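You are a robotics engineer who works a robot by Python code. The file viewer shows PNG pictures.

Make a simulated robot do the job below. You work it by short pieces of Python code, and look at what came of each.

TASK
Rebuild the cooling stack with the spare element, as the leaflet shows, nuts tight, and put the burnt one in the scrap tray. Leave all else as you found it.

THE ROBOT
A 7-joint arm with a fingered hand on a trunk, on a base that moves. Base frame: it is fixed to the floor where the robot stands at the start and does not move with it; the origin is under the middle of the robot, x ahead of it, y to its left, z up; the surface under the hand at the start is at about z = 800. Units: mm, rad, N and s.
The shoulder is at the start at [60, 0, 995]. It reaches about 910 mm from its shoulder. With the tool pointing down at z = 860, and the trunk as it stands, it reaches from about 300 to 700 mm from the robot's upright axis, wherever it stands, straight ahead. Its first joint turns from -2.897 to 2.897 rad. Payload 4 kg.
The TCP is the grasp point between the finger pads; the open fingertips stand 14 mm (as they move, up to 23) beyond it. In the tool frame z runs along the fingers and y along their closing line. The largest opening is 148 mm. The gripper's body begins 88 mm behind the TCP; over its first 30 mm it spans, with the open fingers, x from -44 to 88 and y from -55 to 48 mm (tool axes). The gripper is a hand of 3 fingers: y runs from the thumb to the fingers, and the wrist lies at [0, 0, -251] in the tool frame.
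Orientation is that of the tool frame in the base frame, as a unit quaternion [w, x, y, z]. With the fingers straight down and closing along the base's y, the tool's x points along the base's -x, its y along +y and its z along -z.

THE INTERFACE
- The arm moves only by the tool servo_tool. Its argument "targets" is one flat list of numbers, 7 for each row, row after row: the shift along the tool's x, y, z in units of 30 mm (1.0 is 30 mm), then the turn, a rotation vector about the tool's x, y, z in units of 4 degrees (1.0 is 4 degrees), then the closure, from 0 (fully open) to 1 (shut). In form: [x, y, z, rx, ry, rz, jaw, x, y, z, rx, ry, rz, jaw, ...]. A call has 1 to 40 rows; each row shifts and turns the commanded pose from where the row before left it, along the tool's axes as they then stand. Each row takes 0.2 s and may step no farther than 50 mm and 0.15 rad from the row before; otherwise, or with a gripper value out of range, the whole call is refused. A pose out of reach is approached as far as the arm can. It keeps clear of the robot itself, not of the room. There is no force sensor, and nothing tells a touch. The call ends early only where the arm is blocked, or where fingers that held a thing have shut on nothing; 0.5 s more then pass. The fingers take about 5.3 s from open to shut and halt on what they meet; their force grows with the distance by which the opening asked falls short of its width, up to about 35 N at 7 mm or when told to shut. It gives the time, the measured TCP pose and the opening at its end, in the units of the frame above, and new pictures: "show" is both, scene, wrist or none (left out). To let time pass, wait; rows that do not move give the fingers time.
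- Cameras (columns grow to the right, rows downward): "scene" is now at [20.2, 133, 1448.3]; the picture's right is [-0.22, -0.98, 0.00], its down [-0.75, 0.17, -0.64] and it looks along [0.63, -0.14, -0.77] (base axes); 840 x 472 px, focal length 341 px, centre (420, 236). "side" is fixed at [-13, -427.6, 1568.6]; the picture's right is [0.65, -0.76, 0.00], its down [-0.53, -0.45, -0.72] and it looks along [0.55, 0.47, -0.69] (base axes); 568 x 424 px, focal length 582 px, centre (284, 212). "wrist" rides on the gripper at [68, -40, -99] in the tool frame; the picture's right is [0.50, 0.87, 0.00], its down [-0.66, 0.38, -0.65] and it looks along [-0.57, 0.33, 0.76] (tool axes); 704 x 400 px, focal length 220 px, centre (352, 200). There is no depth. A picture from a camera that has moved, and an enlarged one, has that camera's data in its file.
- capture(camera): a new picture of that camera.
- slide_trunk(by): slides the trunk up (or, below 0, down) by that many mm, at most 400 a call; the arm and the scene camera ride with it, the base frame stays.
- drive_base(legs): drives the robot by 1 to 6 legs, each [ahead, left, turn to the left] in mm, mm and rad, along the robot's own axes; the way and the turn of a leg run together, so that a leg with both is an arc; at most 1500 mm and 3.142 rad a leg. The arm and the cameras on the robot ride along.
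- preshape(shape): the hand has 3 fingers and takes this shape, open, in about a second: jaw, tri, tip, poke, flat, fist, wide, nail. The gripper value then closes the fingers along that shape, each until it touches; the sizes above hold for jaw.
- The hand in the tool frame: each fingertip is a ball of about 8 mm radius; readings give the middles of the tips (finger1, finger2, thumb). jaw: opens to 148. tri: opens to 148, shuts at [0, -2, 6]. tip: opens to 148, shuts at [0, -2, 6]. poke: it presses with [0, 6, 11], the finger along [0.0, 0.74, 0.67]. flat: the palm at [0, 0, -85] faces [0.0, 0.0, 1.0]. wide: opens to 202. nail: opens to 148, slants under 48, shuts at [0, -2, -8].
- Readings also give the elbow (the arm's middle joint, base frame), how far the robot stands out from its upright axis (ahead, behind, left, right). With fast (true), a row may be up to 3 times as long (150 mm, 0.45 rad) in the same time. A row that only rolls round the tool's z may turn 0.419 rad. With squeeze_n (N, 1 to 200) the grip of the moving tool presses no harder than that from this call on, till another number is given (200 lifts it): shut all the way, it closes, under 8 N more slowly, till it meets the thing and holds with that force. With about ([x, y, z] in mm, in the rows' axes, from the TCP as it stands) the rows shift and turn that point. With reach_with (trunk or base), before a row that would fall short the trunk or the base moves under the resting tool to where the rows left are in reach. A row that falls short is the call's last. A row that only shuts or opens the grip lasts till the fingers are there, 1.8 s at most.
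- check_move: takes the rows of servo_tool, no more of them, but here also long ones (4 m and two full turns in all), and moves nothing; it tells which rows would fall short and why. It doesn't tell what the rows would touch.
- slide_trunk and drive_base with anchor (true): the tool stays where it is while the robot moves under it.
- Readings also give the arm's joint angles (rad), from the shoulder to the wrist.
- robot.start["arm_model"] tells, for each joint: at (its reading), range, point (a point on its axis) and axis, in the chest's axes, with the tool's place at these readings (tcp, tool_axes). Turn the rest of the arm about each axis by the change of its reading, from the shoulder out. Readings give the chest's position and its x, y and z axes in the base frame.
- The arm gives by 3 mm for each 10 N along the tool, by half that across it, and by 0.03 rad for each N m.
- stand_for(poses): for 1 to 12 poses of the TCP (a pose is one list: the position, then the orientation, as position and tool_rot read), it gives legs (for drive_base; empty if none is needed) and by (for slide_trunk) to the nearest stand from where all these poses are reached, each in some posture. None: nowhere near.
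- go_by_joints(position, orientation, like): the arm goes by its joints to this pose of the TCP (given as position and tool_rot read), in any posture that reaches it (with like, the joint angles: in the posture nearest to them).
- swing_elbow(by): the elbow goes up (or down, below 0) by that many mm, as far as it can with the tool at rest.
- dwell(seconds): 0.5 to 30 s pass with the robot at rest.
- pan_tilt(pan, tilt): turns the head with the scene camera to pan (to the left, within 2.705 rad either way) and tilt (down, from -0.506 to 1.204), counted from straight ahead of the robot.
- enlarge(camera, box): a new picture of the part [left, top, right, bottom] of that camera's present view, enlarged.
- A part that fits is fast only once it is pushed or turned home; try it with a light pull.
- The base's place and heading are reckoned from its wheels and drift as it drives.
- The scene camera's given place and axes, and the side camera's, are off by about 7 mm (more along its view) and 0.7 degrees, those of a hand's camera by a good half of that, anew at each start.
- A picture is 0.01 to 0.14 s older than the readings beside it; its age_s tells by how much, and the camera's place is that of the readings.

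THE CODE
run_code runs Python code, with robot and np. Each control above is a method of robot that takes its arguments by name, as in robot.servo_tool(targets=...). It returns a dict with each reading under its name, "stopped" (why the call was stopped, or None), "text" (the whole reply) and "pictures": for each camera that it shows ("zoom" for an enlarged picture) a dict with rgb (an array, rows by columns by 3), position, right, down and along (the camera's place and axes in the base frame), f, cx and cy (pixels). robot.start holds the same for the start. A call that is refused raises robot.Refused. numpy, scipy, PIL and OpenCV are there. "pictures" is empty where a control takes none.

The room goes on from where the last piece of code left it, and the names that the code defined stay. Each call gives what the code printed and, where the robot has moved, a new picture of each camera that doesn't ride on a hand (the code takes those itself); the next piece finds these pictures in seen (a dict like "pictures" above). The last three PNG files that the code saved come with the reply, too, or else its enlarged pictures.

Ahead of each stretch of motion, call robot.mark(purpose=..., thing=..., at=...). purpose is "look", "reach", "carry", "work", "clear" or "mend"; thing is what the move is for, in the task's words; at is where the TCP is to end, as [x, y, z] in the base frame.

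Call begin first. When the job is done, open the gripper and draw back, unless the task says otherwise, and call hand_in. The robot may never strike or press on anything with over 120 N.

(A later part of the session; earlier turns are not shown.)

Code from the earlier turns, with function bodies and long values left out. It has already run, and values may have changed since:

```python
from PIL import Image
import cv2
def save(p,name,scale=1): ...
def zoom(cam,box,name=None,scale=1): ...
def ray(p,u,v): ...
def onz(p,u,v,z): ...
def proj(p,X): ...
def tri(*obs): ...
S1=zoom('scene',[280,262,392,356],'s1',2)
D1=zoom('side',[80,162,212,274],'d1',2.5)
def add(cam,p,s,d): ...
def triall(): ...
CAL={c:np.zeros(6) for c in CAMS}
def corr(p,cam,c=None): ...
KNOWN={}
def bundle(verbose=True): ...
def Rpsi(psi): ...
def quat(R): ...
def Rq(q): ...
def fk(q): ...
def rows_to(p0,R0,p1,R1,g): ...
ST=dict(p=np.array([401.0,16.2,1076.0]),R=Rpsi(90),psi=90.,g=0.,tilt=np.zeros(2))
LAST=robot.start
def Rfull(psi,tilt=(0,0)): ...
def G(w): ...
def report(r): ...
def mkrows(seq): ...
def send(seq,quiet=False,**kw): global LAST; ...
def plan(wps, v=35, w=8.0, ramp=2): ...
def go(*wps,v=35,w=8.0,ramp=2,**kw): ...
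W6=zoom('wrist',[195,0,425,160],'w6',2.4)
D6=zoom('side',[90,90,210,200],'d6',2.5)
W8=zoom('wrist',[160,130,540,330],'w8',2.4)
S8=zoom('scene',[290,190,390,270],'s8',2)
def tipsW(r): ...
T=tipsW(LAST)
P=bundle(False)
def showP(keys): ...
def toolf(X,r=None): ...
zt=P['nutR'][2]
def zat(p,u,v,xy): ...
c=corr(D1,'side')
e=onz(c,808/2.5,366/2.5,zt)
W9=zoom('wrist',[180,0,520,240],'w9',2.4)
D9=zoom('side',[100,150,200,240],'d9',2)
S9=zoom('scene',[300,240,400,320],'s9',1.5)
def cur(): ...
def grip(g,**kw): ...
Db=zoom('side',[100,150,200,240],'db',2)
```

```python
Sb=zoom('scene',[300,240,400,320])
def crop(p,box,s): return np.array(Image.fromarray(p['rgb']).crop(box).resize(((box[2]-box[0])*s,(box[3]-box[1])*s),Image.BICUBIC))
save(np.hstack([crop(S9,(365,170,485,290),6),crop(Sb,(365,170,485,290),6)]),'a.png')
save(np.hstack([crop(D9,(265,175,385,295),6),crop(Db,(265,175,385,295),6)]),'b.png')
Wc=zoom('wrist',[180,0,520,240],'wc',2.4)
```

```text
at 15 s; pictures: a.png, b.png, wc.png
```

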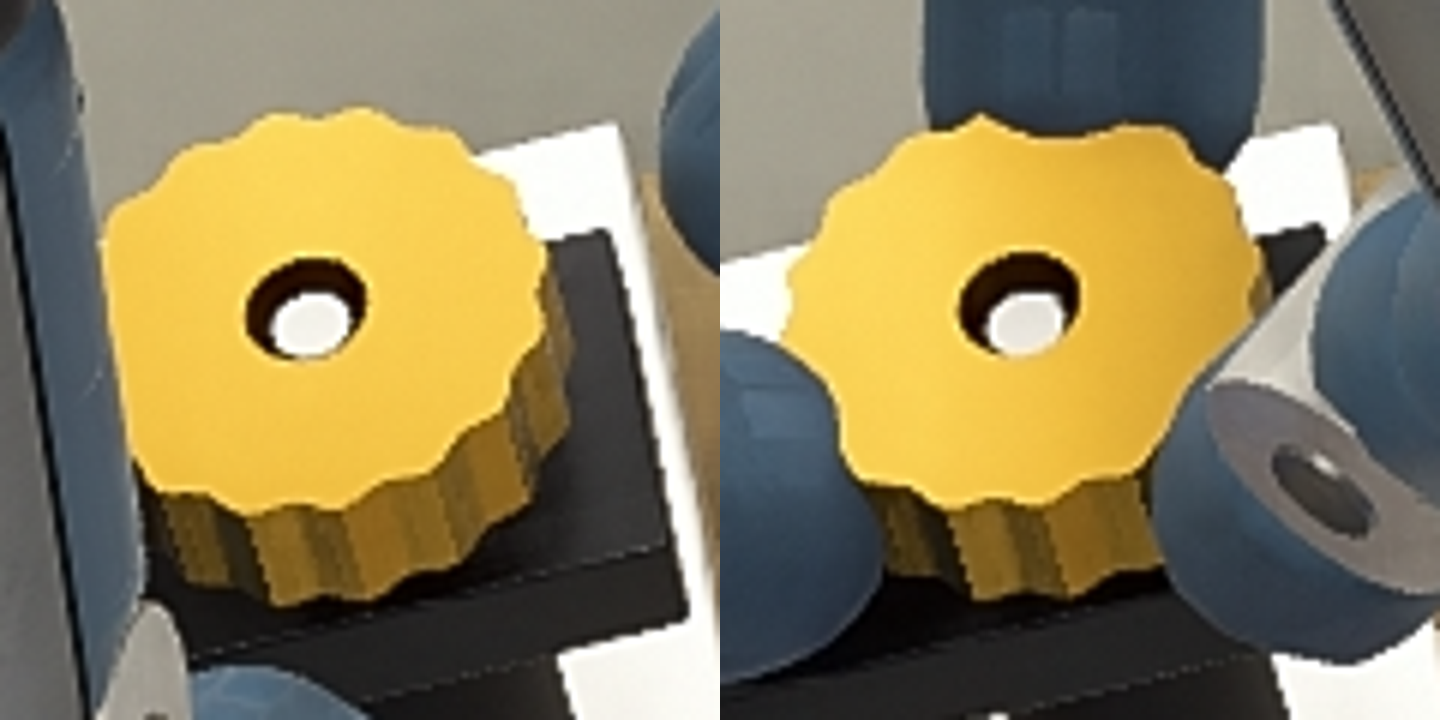

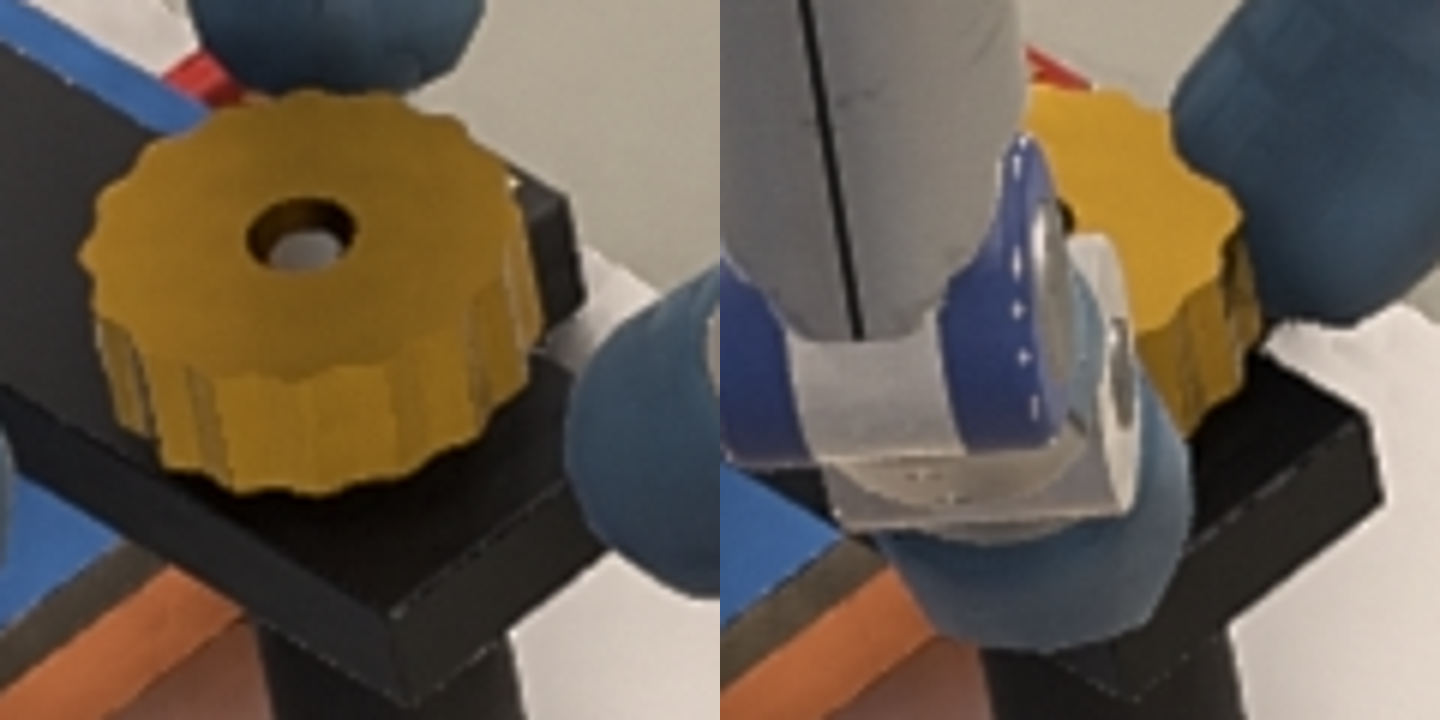

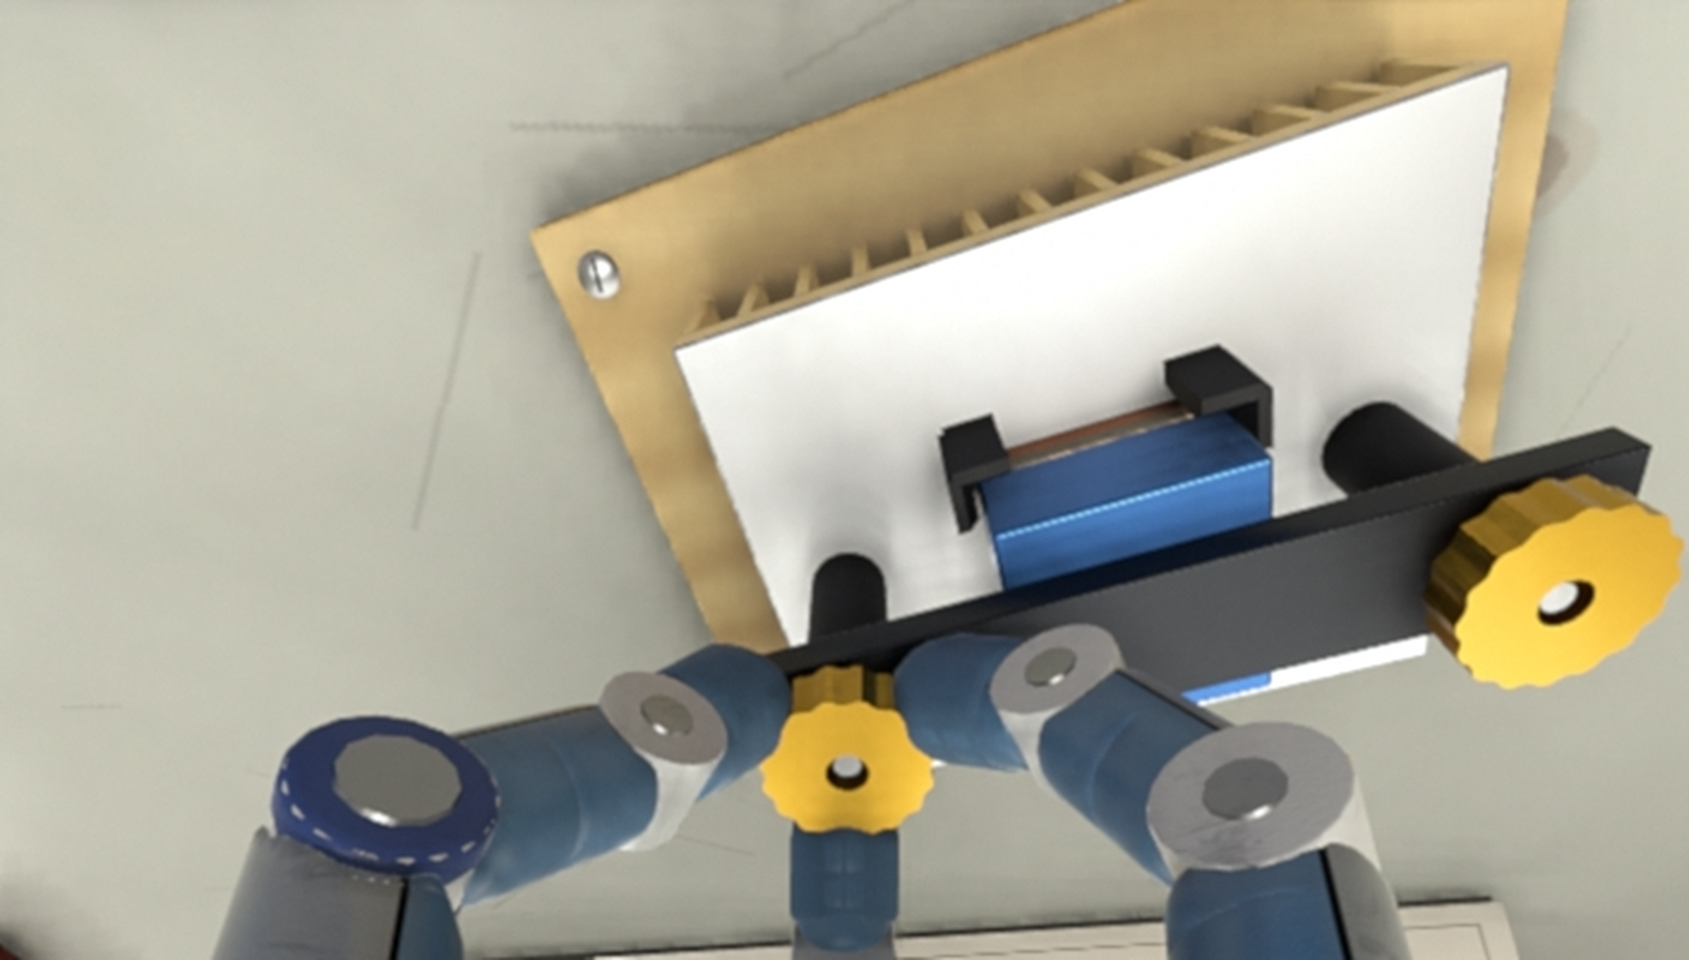

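```python
add('wrist',Wc,2.4,dict(nutL=(1565,601),scFR=(599,275),hsFR=(676,350),hsFL=(1507,66),bFR=(531,234),hsBL=(1425,652),blkFL=(1270,459),blkFR=(996,538)))
P=bundle(False);showP(['nutL','nutR','barFL','blkFL','hsFL','bFL'])
def rollseq(psi1,p_first=None,p_last=None,step=22.,g=None,start=None):
    s=cur() if start is None else np.array(start,float);d=psi1-s[3];sg=np.sign(d)
    n=int(np.ceil((abs(d)-16)/step));inc=[8]+[(abs(d)-16)/n]*n+[8];S=[]
    for i,a in enumerate(inc):
        s=s.copy();s[3]+=sg*a
        if g is not None:s[6]=g
        if i==0 and p_first is not None:s[:3]=p_first
        if i==len(inc)-1 and p_last is not None:s[:3]=p_last
        S.append(s)
    return S
S=rollseq(206,p_first=[399.2,204.8,904.7],p_last=[399.2,204.8,906])
print(robot.check_move(targets=mkrows(S))['text'])
r=send(S)
def nutlook(name='a'):
    w=zoom('wrist',[290,130,410,230]);s=zoom('scene',[275,245,375,325]);d=zoom('side',[100,150,200,240])
    a=np.zeros((472+400,840+568,3),np.uint8);a[:472,:840]=s['rgb'];a[:424,840:]=d['rgb'];a[472:,:704]=w['rgb']
    a[472:,704:704+600]=crop(w,(275,200,425,300),4)
    save(a,name+'.png');return w,s,d
nutlook()
```

```text
nutL [393.6 300.9 901.3]
nutR [398.7 204.7 901.3]
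barFL [382.1 316.  887. ]
blkFL [376.  271.2 878.5]
hsFL [343.3 313.8 842.3]
bFL [321.7 339.  807.6]
every row is in reach
fingertips at the last pose, as now bent (base frame): [[398.0, 186.0, 899.0], [385.0, 213.0, 900.0], [415.0, 212.0, 900.0]]
t 17.1 stop None pos [399.1, 207.1, 904.5] err [-0.1  2.3 -1.5] roterr [-0.1   0.06  0.4 ] psi 206.0 w 20.1 
  tips [[15.0, 9.0, 5.4], [-13.5, 7.3, 5.4], [-0.6, -18.0, 4.9]] q [0.461, 0.545, 1.286, 1.962, -0.595, 1.094, -2.52] chest [0.8, -0.2, 993.5]
at 17 s; pictures: scene, side, a.png
```

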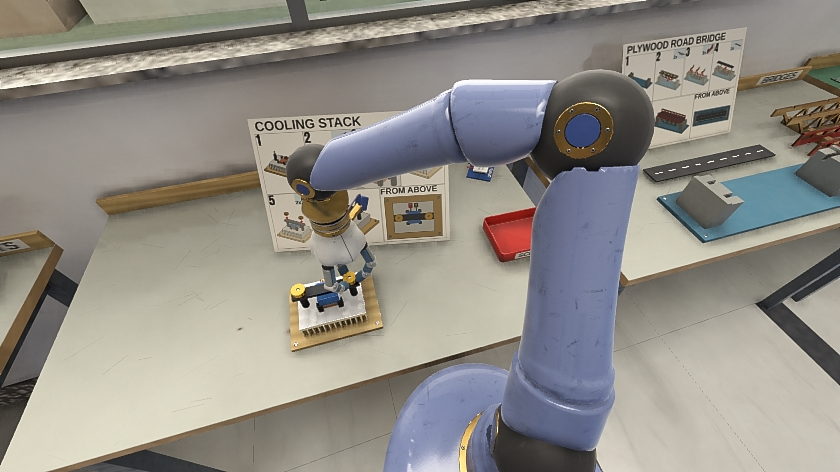

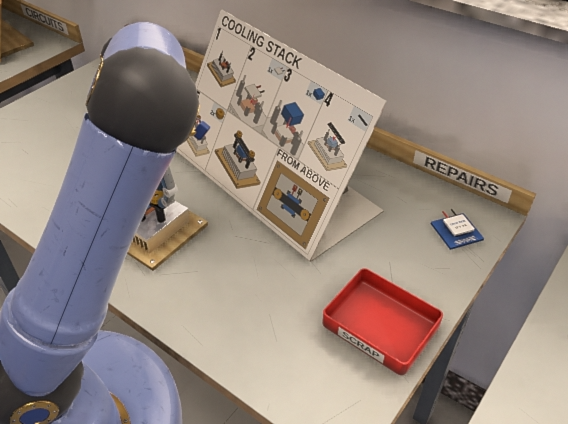

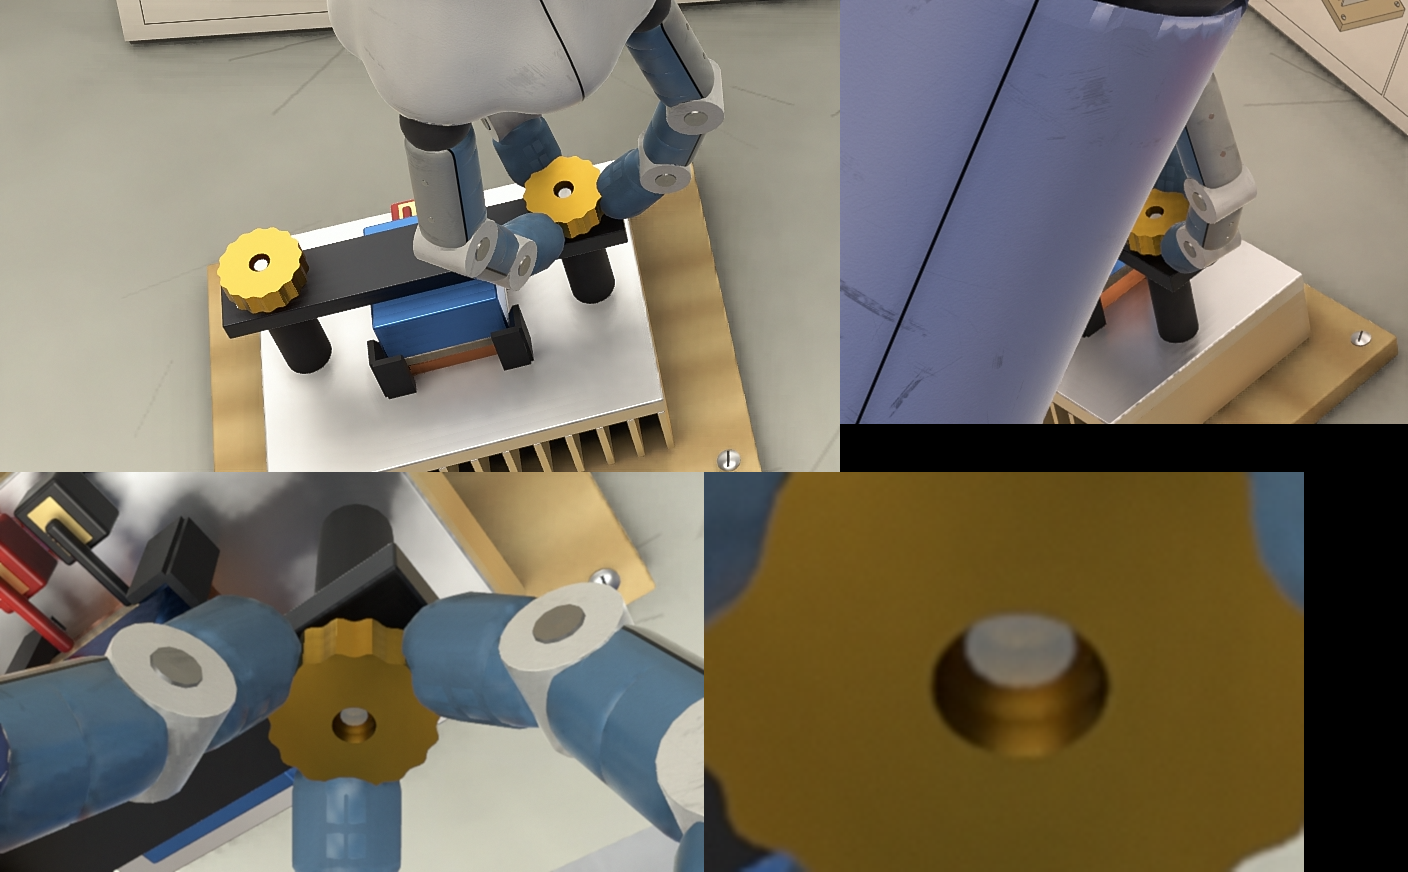

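```python
def holez(xy,z0,cam='scene'):
    # height of a nut's top from the dark hole's outline in the yellow top
    base=corr(robot.capture(camera=cam)['pictures'][cam],cam);u,v=proj(base,[xy[0],xy[1],z0])
    p=zoom(cam,[int(u)-45,int(v)-38,int(u)+45,int(v)+38]);c=corr(p,cam);u,v=proj(c,[xy[0],xy[1],z0])
    x0,y0=int(u)-30,int(v)-30;im=crop(p,(x0,y0,x0+60,y0+60),6).astype(int)
    yel=(im[...,0]-im[...,2]>70)&(im[...,0]>(170 if cam=='scene' else 110))
    n,lab,st,ce=cv2.connectedComponentsWithStats((~yel).astype(np.uint8))
    ok=[i for i in range(1,n) if 2500<st[i,4]<16000 and st[i,0]>0 and st[i,1]>0 and st[i,0]+st[i,2]<360 and st[i,1]+st[i,3]<360]
    if not ok: return None
    i=min(ok,key=lambda i:np.hypot(*(ce[i]-180)))
    return zat(c,x0+(ce[i][0]+.5)/6,y0+(ce[i][1]+.5)/6,xy).round(2)
print(holez(P['nutR'],902),holez(P['nutL'],901))
def stroke(xy,zg,ze,psi0,psi1,sq=12,wopen=34):
    s=cur();s[6]=G(wopen);S=[s]
    S+=rollseq(psi0,p_first=[xy[0],xy[1],zg],start=s)
    s=S[-1].copy();s[6]=1;S.append(s)
    r=send(S,squeeze_n=sq);assert not r['stopped']
    r=send(rollseq(psi1,p_first=[xy[0],xy[1],zg+np.sign(psi1-psi0)*.5],p_last=[xy[0],xy[1],ze]));assert not r['stopped']
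    return r
NR=[399.2,204.8]
robot.mark(purpose='work',thing='right nut',at=[399.2,204.8,907.7])
stroke(NR,904.7,907.7,-130,210)
print(holez(P['nutR'],903));nutlook()
```

```text
[398.72 204.72 902.65] [393.53 300.98 901.48]
t 23.3 stop None pos [399.6, 205.1, 903.6] err [ 0.4  0.3 -1.1] roterr [ 0.22 -0.08  0.01] psi -130.0 w 20.2 
  tips [[15.5, 8.9, 5.7], [-16.1, 9.2, 6.4], [0.2, -17.6, 6.7]] q [-0.379, 0.234, 0.183, 1.965, -0.049, 0.944, 2.854] chest [0.8, -0.5, 994.0]
t 27.1 stop None pos [399.3, 203.6, 905.6] err [ 0.1 -1.2 -2.1] roterr [-0.1   0.06  0.1 ] psi 210.0 w 20.2 
  tips [[14.7, 9.0, 4.3], [-16.1, 9.2, 6.4], [0.4, -17.0, 5.5]] q [0.469, 0.543, 1.292, 1.963, -0.595, 1.094, -2.588] chest [1.0, -0.4, 994.2]
[398.73 204.67 903.74]
at 27 s; pictures: scene, side, a.png
```

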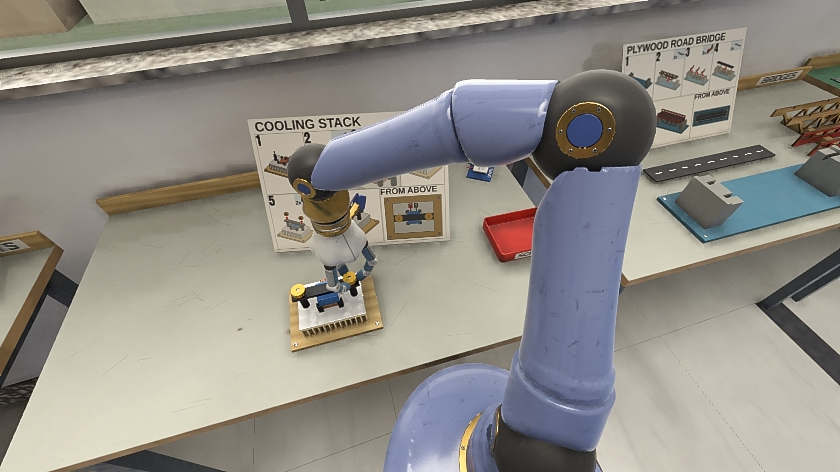

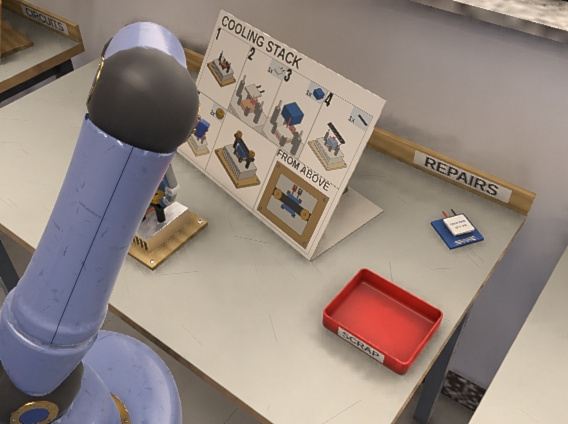

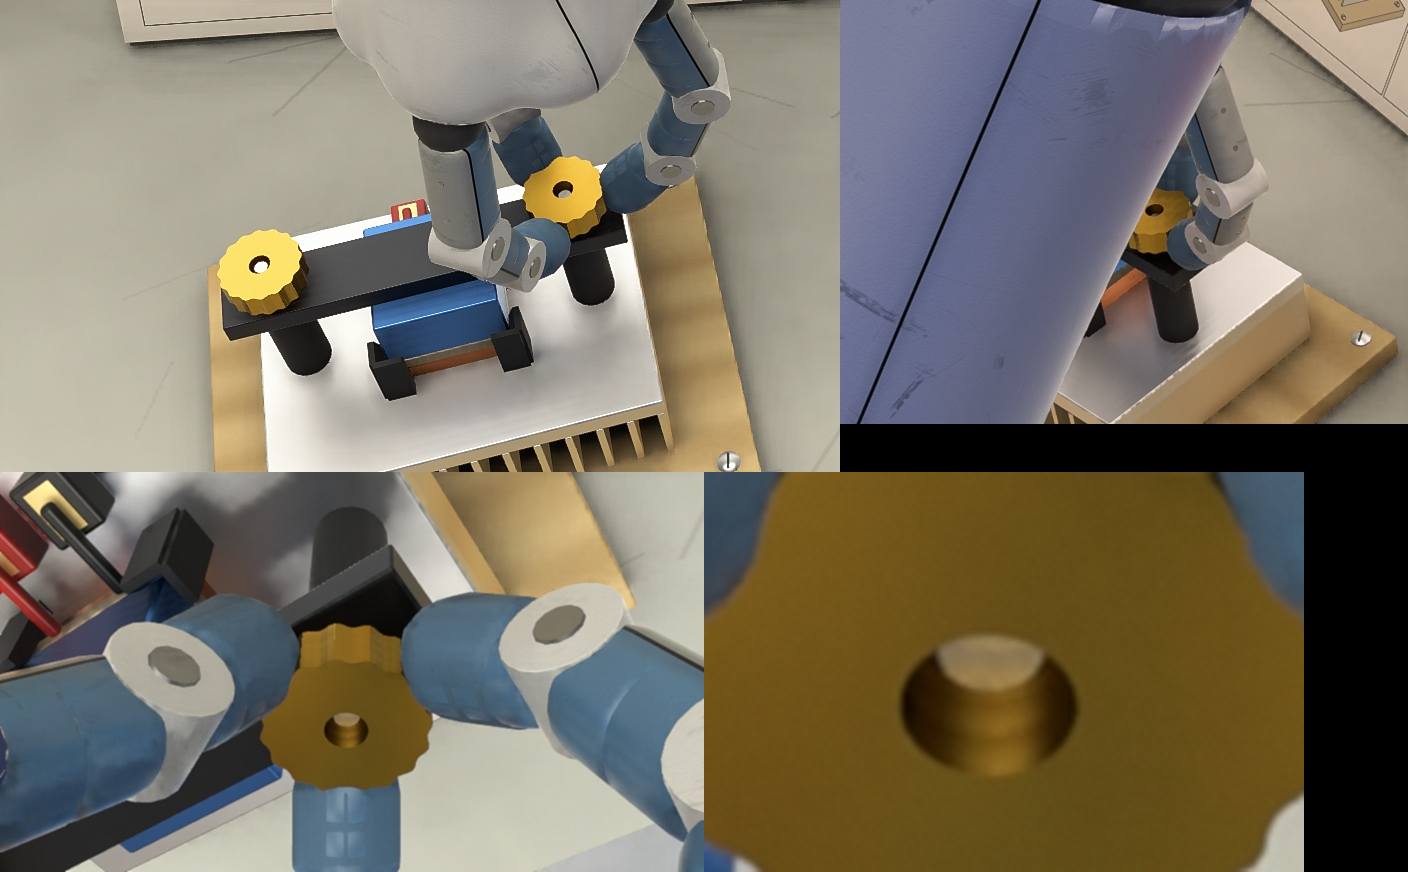

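```python
zn=903.74;nR=2
for k in range(3):
    zg=zn+2.2
    robot.mark(purpose='work',thing='right nut',at=[*NR,zg+3.2])
    stroke(NR,zg,zg+3.2,-130,210);nR+=1
    h=holez(P['nutR'],zn+1.5);print('stroke',nR,h)
    if h is None: break
    d=h[2]-zn;zn=h[2]
    if d>1.7 or d<0.5: break
nutlook()
```

```text
t 33.1 stop None pos [399.7, 205.1, 905.3] err [ 0.5  0.3 -0.6] roterr [ 0.11 -0.04  0.12] psi -130.0 w 20.7 
  tips [[14.7, 9.0, 4.3], [-16.1, 9.2, 6.4], [0.3, -17.4, 6.2]] q [-0.375, 0.234, 0.19, 1.96, -0.052, 0.953, 2.855] chest [0.9, -0.4, 994.2]
t 36.9 stop None pos [399.2, 205.1, 906.5] err [ 0.   0.3 -2.6] roterr [-0.14  0.21  0.16] psi 210.0 w 20.2 
  tips [[14.3, 8.3, 5.7], [-16.2, 8.2, 6.8], [0.0, -17.3, 6.1]] q [0.452, 0.52, 1.264, 1.958, -0.565, 1.087, -2.613] chest [1.0, -0.2, 994.1]
stroke 3 [398.72 204.73 904.47]
t 43.8 stop None pos [399.6, 204.9, 905.4] err [ 0.4  0.1 -1.3] roterr [ 0.03 -0.25  0.27] psi -130.0 w 21.6 
  tips [[15.0, 7.7, 6.3], [-16.2, 9.8, 5.3], [-0.1, -16.7, 4.8]] q [-0.396, 0.227, 0.166, 1.967, -0.049, 0.948, 2.85] chest [1.2, -0.5, 993.5]
t 47.5 stop None pos [399.8, 203.9, 907.3] err [ 0.6 -0.9 -2.6] roterr [-0.1   0.06  0.25] psi 210.0 w 21.3 
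  tips [[14.6, 8.8, 6.6], [-15.5, 9.8, 6.2], [-0.1, -16.7, 4.8]] q [0.452, 0.504, 1.251, 1.96, -0.55, 1.08, -2.632] chest [1.3, -0.5, 993.3]
stroke 4 [398.72 204.73 905.58]
t 53.6 stop None pos [399.8, 205.1, 908.1] err [0.6 0.3 0.3] roterr [0.08 0.22 0.12] psi -130.0 w 22.3 
  tips [[14.6, 8.8, 6.6], [-15.4, 9.2, 4.5], [-0.7, -17.1, 4.1]] q [-0.433, 0.227, 0.124, 1.957, -0.03, 0.963, 2.838] chest [0.8, -0.5, 993.4]
t 57.5 stop None pos [399.0, 205.9, 910.1] err [-0.2  1.1 -0.9] roterr [-0.06 -0.1   0.16] psi 210.0 w 21.2 
  tips [[14.6, 8.8, 6.6], [-14.4, 9.1, 4.7], [-0.7, -17.1, 4.1]] q [0.445, 0.489, 1.239, 1.953, -0.529, 1.08, -2.646] chest [0.9, -0.5, 993.8]
stroke 5 [398.76 204.47 909.12]
at 57 s; pictures: scene, side, a.png
```

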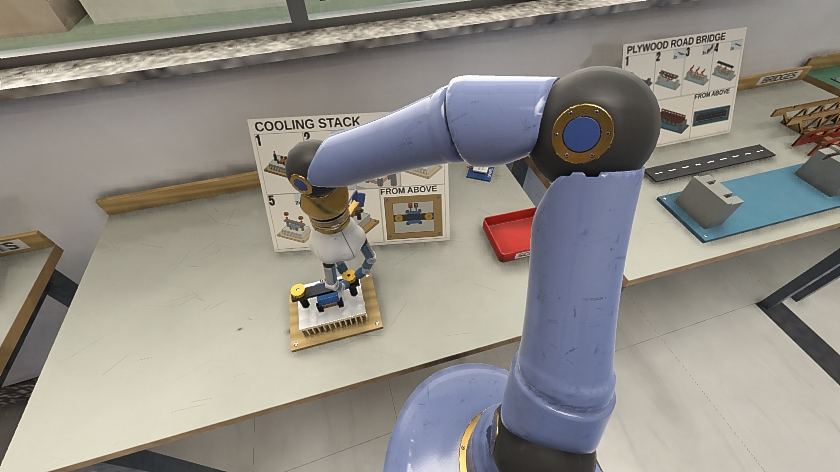

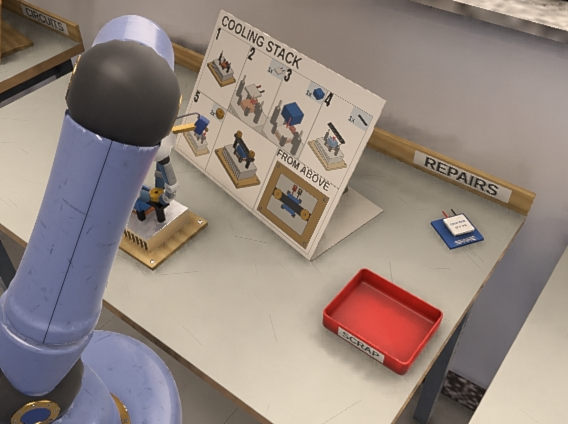

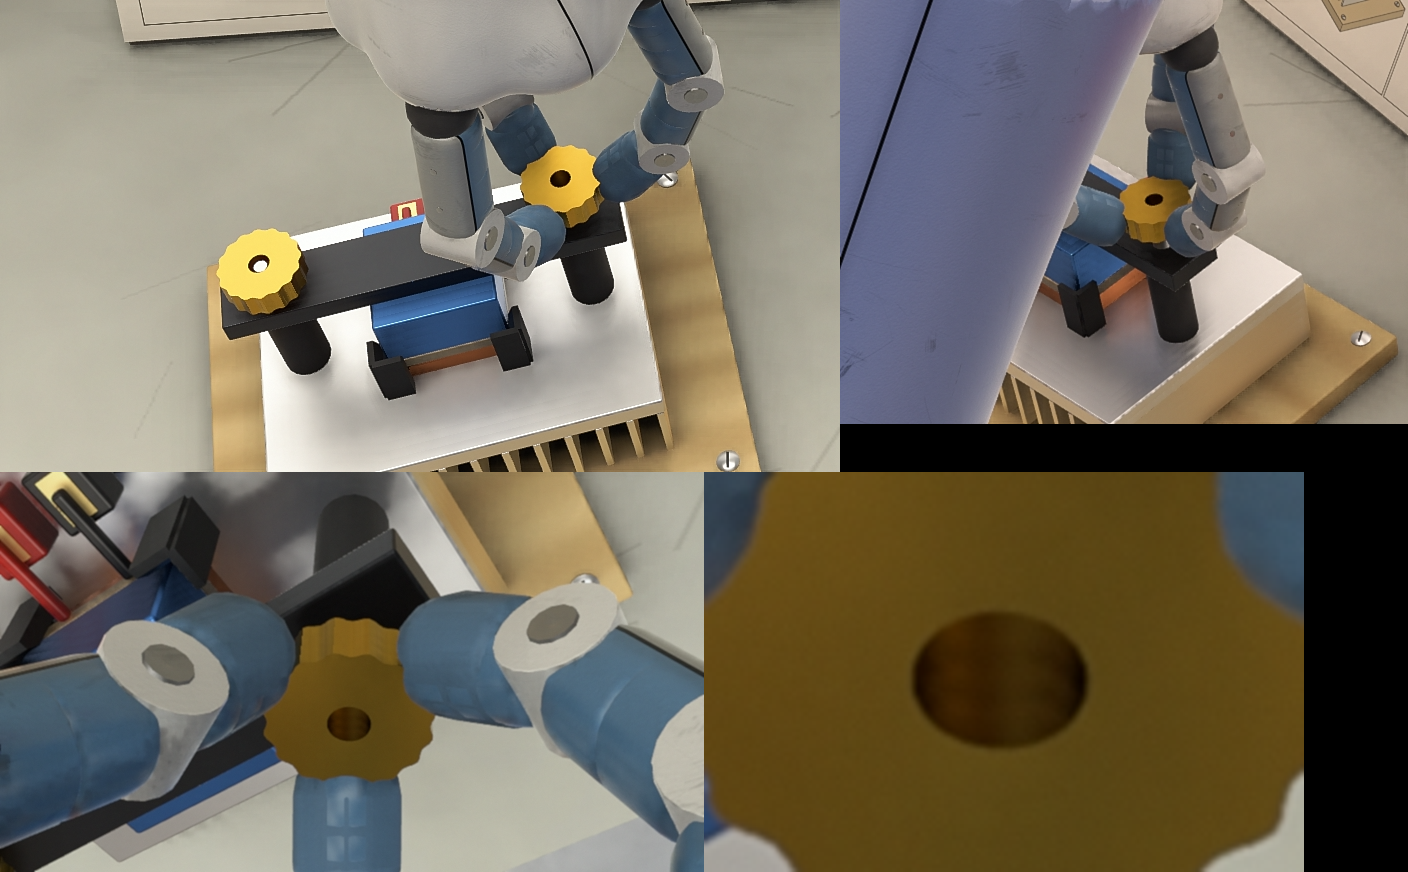

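```python
zoom('scene',[290,190,330,215],'b',1)
robot.mark(purpose='carry',thing='right nut',at=[430,100,815.5])
r=go(dict(p=[399.2,204.8,928],v=7),dict(p=[412,150,935],psi=165),dict(p=[430,100,880],psi=110),dict(p=[430,100,822],psi=75,v=14))
def look(X,name='a',hw=45):
    out=[]
    for cam in ('scene','side'):
        base=corr(robot.capture(camera=cam)['pictures'][cam],cam);u,v=proj(base,X);h=int(hw*.85)
        H,W=base['rgb'].shape[:2];u=int(np.clip(u,hw,W-hw));v=int(np.clip(v,h,H-h))
        out.append(zoom(cam,[u-hw,v-h,u+hw,v+h]))
    w=zoom('wrist',[290,130,410,230]);w2=robot.capture(camera='wrist')['pictures']['wrist']
    a=np.zeros((472+400,840+568,3),np.uint8);a[:472,:840]=out[0]['rgb'];a[:424,840:]=out[1]['rgb'];a[472:,:704]=w['rgb'];a[472:,704:]=w2['rgb']
    save(a,name+'.png');return out[0],out[1],w,w2
LK=look([430,100,815])
St=zoom('side',[120,165,200,235],'c',2)
```

```text
t 63.2 stop None pos [430.8, 100.0, 821.9] err [ 0.8  0.  -0.1] roterr [-0.1   0.13 -0.06] psi 75.0 w 21.7 
  tips [[14.6, 8.8, 6.6], [-14.4, 9.1, 4.7], [-0.2, -17.0, 4.8]] q [0.257, 0.41, 0.609, 2.1, -0.351, 0.731, -0.728] chest [0.8, -0.5, 993.8]
at 63 s; pictures: scene, side, b.png, a.png, c.png
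```

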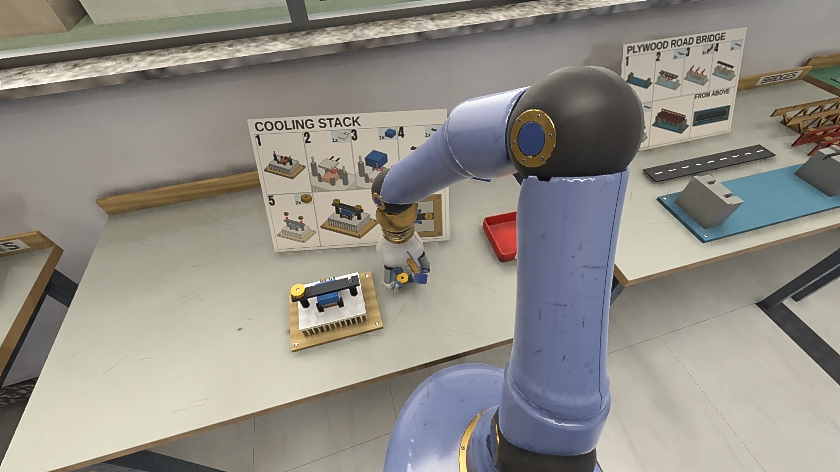

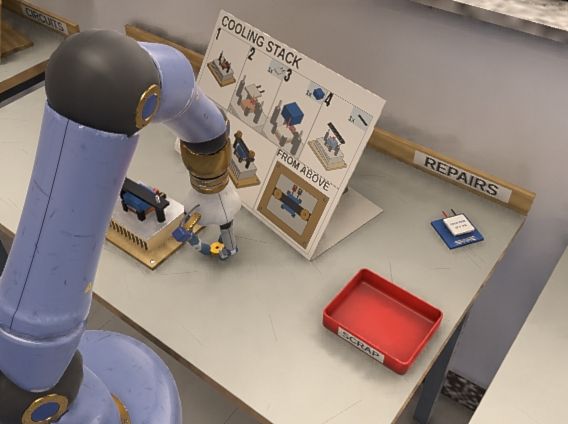

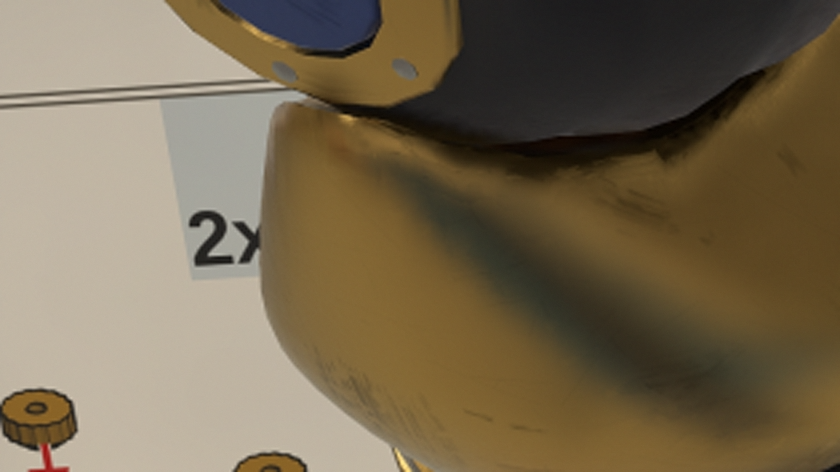

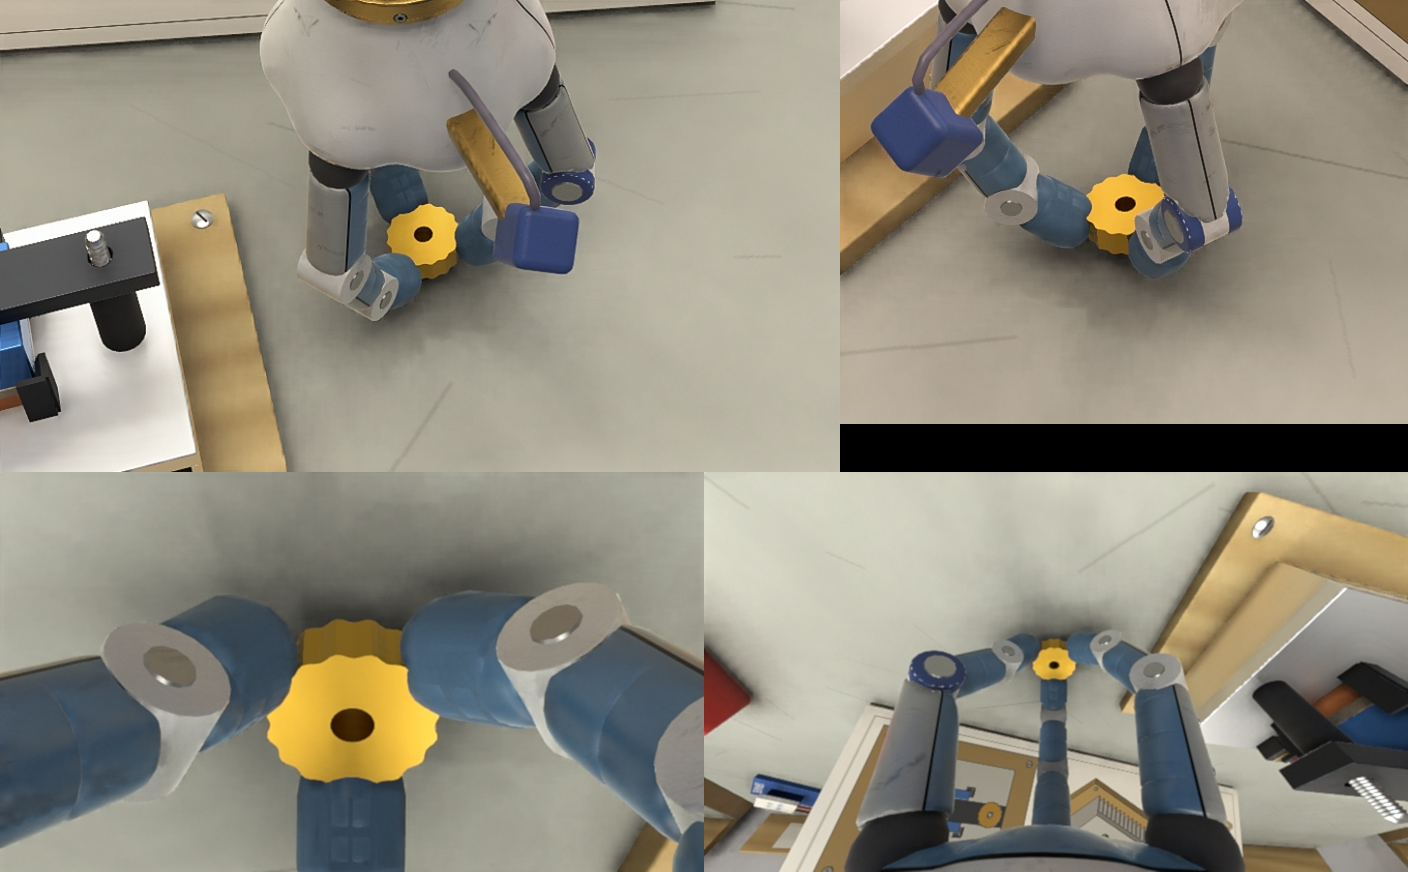

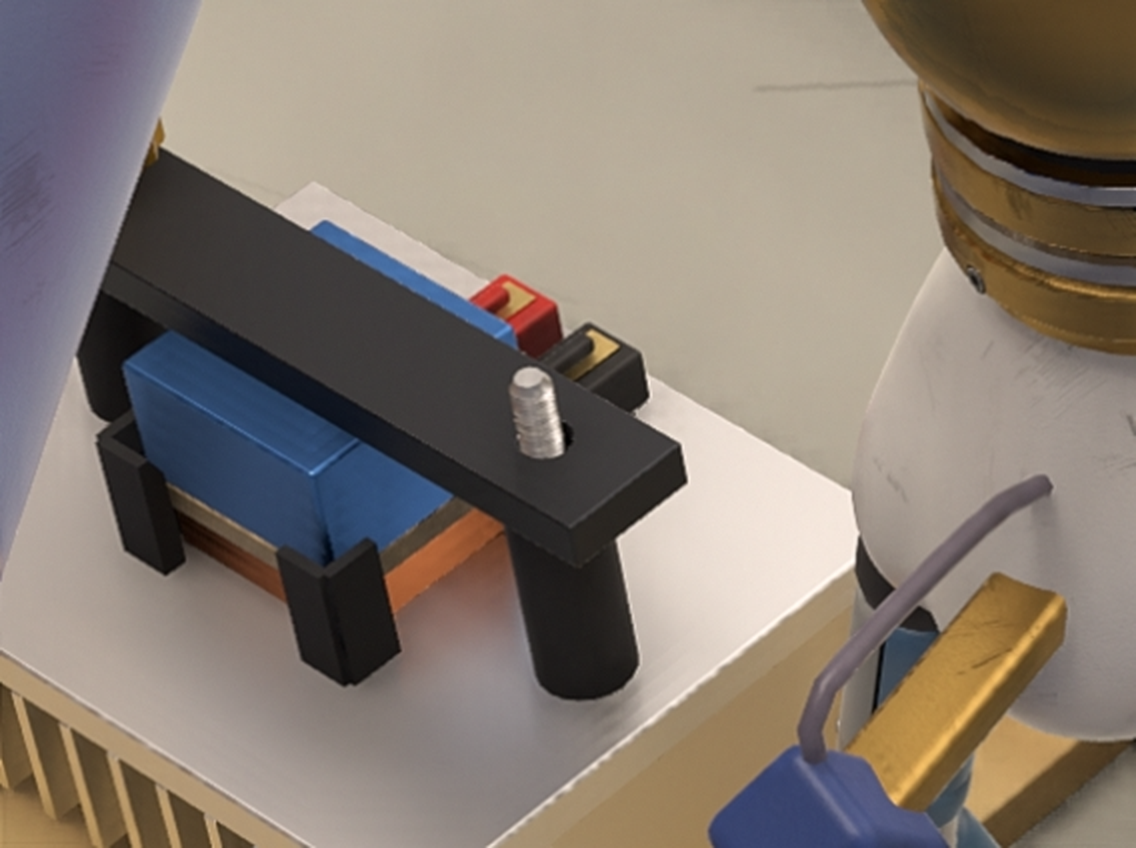

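```python
def tri3(LK,s=None,d=None,w=None):
    ob=[]
    if s: ob.append((corr(LK[0],'scene'),s[0],s[1]))
    if d: ob.append((corr(LK[1],'side'),d[0]-840,d[1]))
    if w: ob.append((corr(LK[2],'wrist'),w[0],w[1]-472))
    return tri(*ob)
X,e=tri3(LK,(423.5,234.5),(1125.5,204.5),(352.5,725.5));print(X,e,toolf(X))
print('stud',tri((corr(LK[0],'scene'),94,235),(corr(St,'side'),529/2,377/2)))
zoom('scene',[285,188,330,215],'b',1)
zoom('wrist',[520,100,704,400],'c',2.4)
r=go(dict(p=[430,100,815.5]),v=4,ramp=1)
LK=look([430,100,815])
```

```text
[429.97  100.301 819.161] [0.5467514424941984, 0.5662624669553697, 1.0885246930275205] [0.875 0.081 2.74 ]
stud (array([398.725, 204.404, 900.275]), [0.11982452771324668, 0.11982452771342357])
t 64.4 stop None pos [430.6, 101.0, 815.6] err [0.6 1.  0.1] roterr [-0.1   0.13  0.07] psi 75.0 w 21.7 
  tips [[14.6, 8.8, 6.6], [-14.4, 9.1, 4.7], [-0.2, -17.0, 4.8]] q [0.248, 0.422, 0.6, 2.107, -0.363, 0.714, -0.717] chest [0.9, -0.5, 993.8]
at 64 s; pictures: scene, side, b.png, c.png, a.png
```

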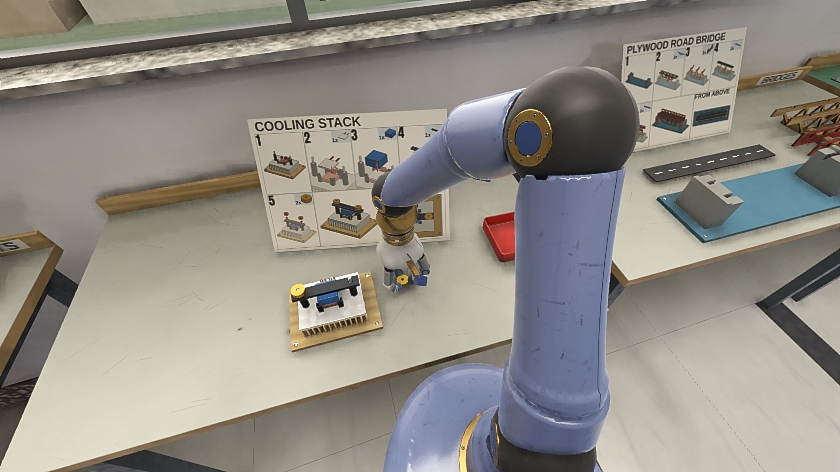

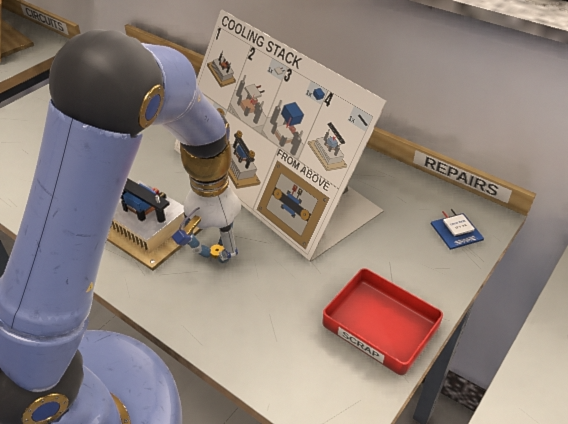

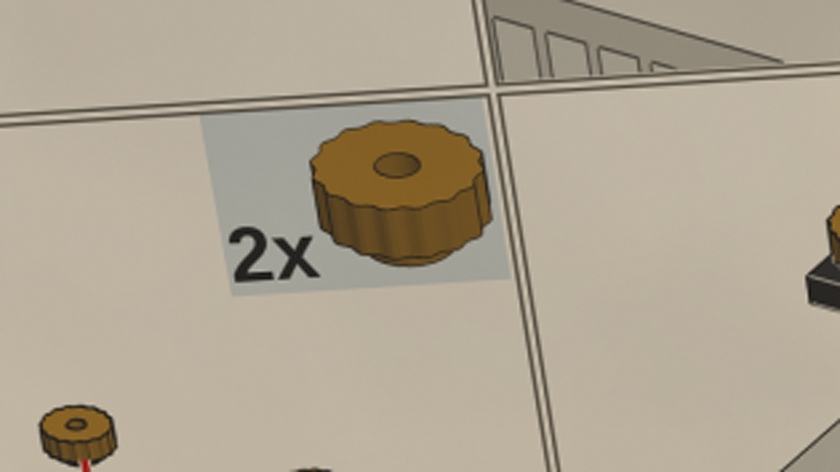

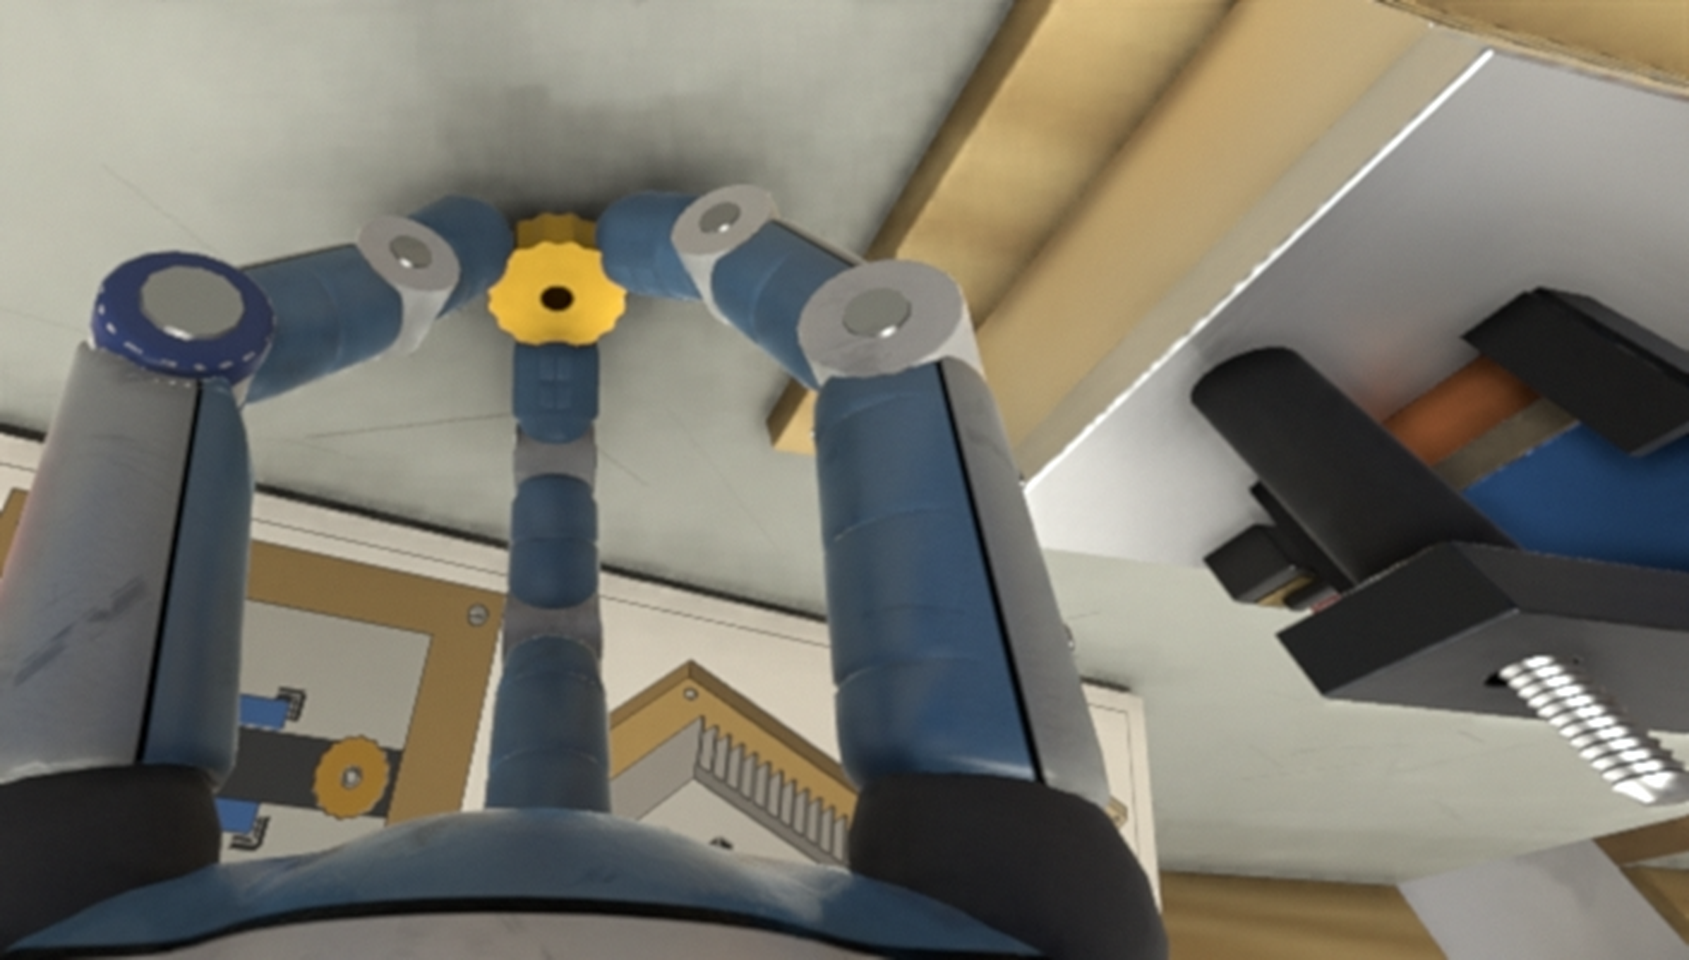

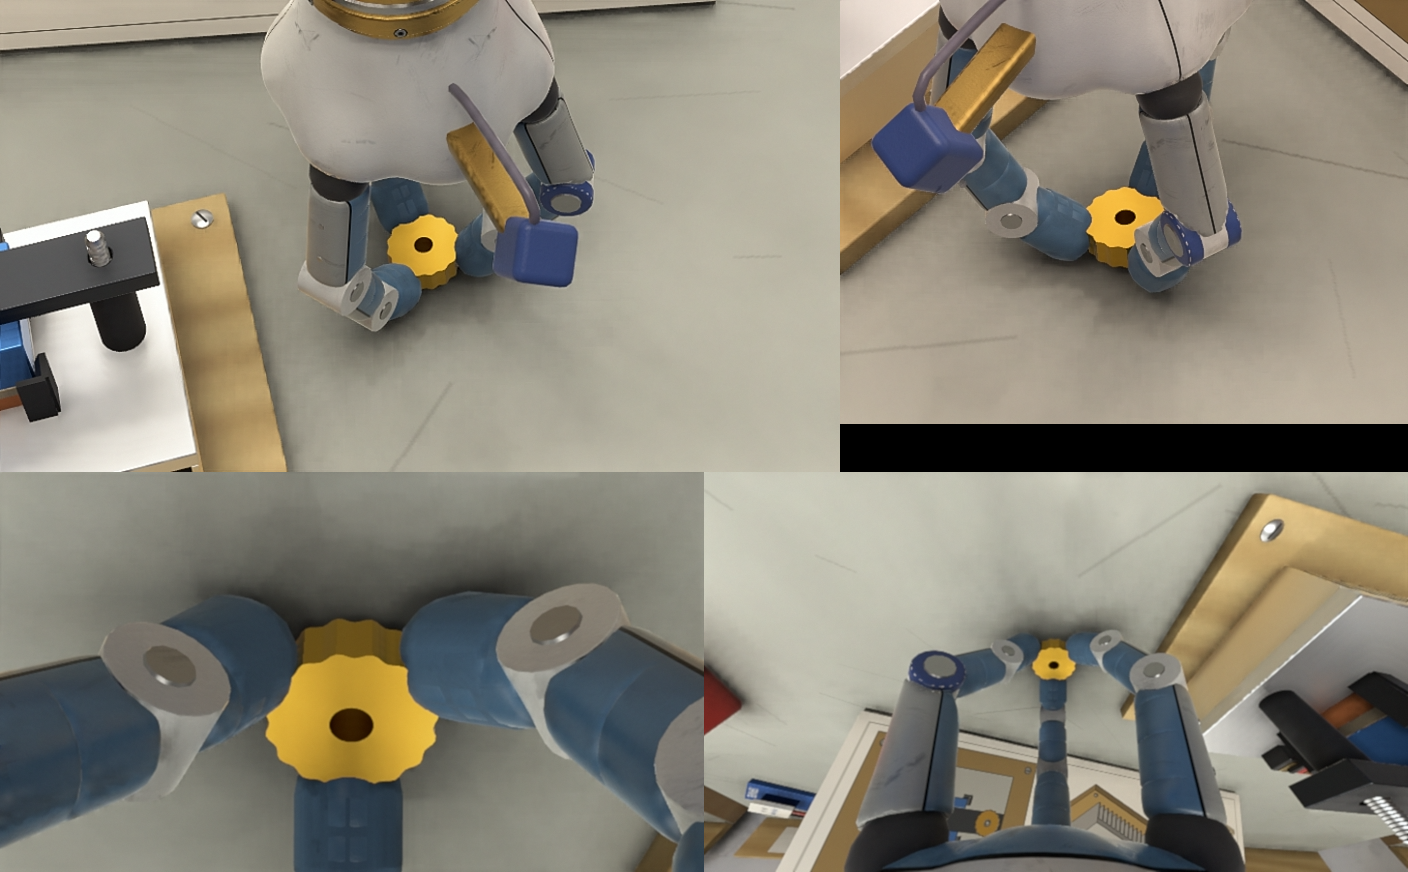

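```python
X,e=tri3(LK,(423.5,245),(1125,217.5),(351.5,725.5));print(X,e,toolf(X))
robot.mark(purpose='clear',thing='right nut',at=[430,100,850])
grip(G(38),quiet=True)
NL=[394.0,301.0]
robot.mark(purpose='reach',thing='left nut',at=[*NL,903.7])
r=go(dict(p=[430,100,845],psi=65,v=15),dict(p=[424,125,935],psi=20),dict(p=[398,280,945],psi=-85),dict(p=[*NL,925],psi=-113),dict(p=[*NL,903.7],psi=-120,v=10))
print(holez([430,100.3],813),holez([430,100.3],813,'side'))
LK=look([*NL,900])
```

```text
[429.367 100.255 813.266] [0.20877815025559365, 0.3000383849252016, 0.4780502776339553] [ 0.996 -1.033  2.338]
t 72.1 stop None pos [392.7, 302.6, 904.4] err [-1.3  1.6  0.7] roterr [-0.11  0.03  0.2 ] psi -120.0 w 37.7 
  tips [[23.3, 13.1, 5.8], [-24.2, 12.8, 5.9], [0.7, -26.0, 4.7]] q [-0.499, 0.384, 0.295, 1.758, -0.129, 1.021, 2.932] chest [0.9, -0.4, 993.8]
[429.97 100.06 811.79] [429.65 100.6  812.09]
at 72 s; pictures: scene, side, a.png
```

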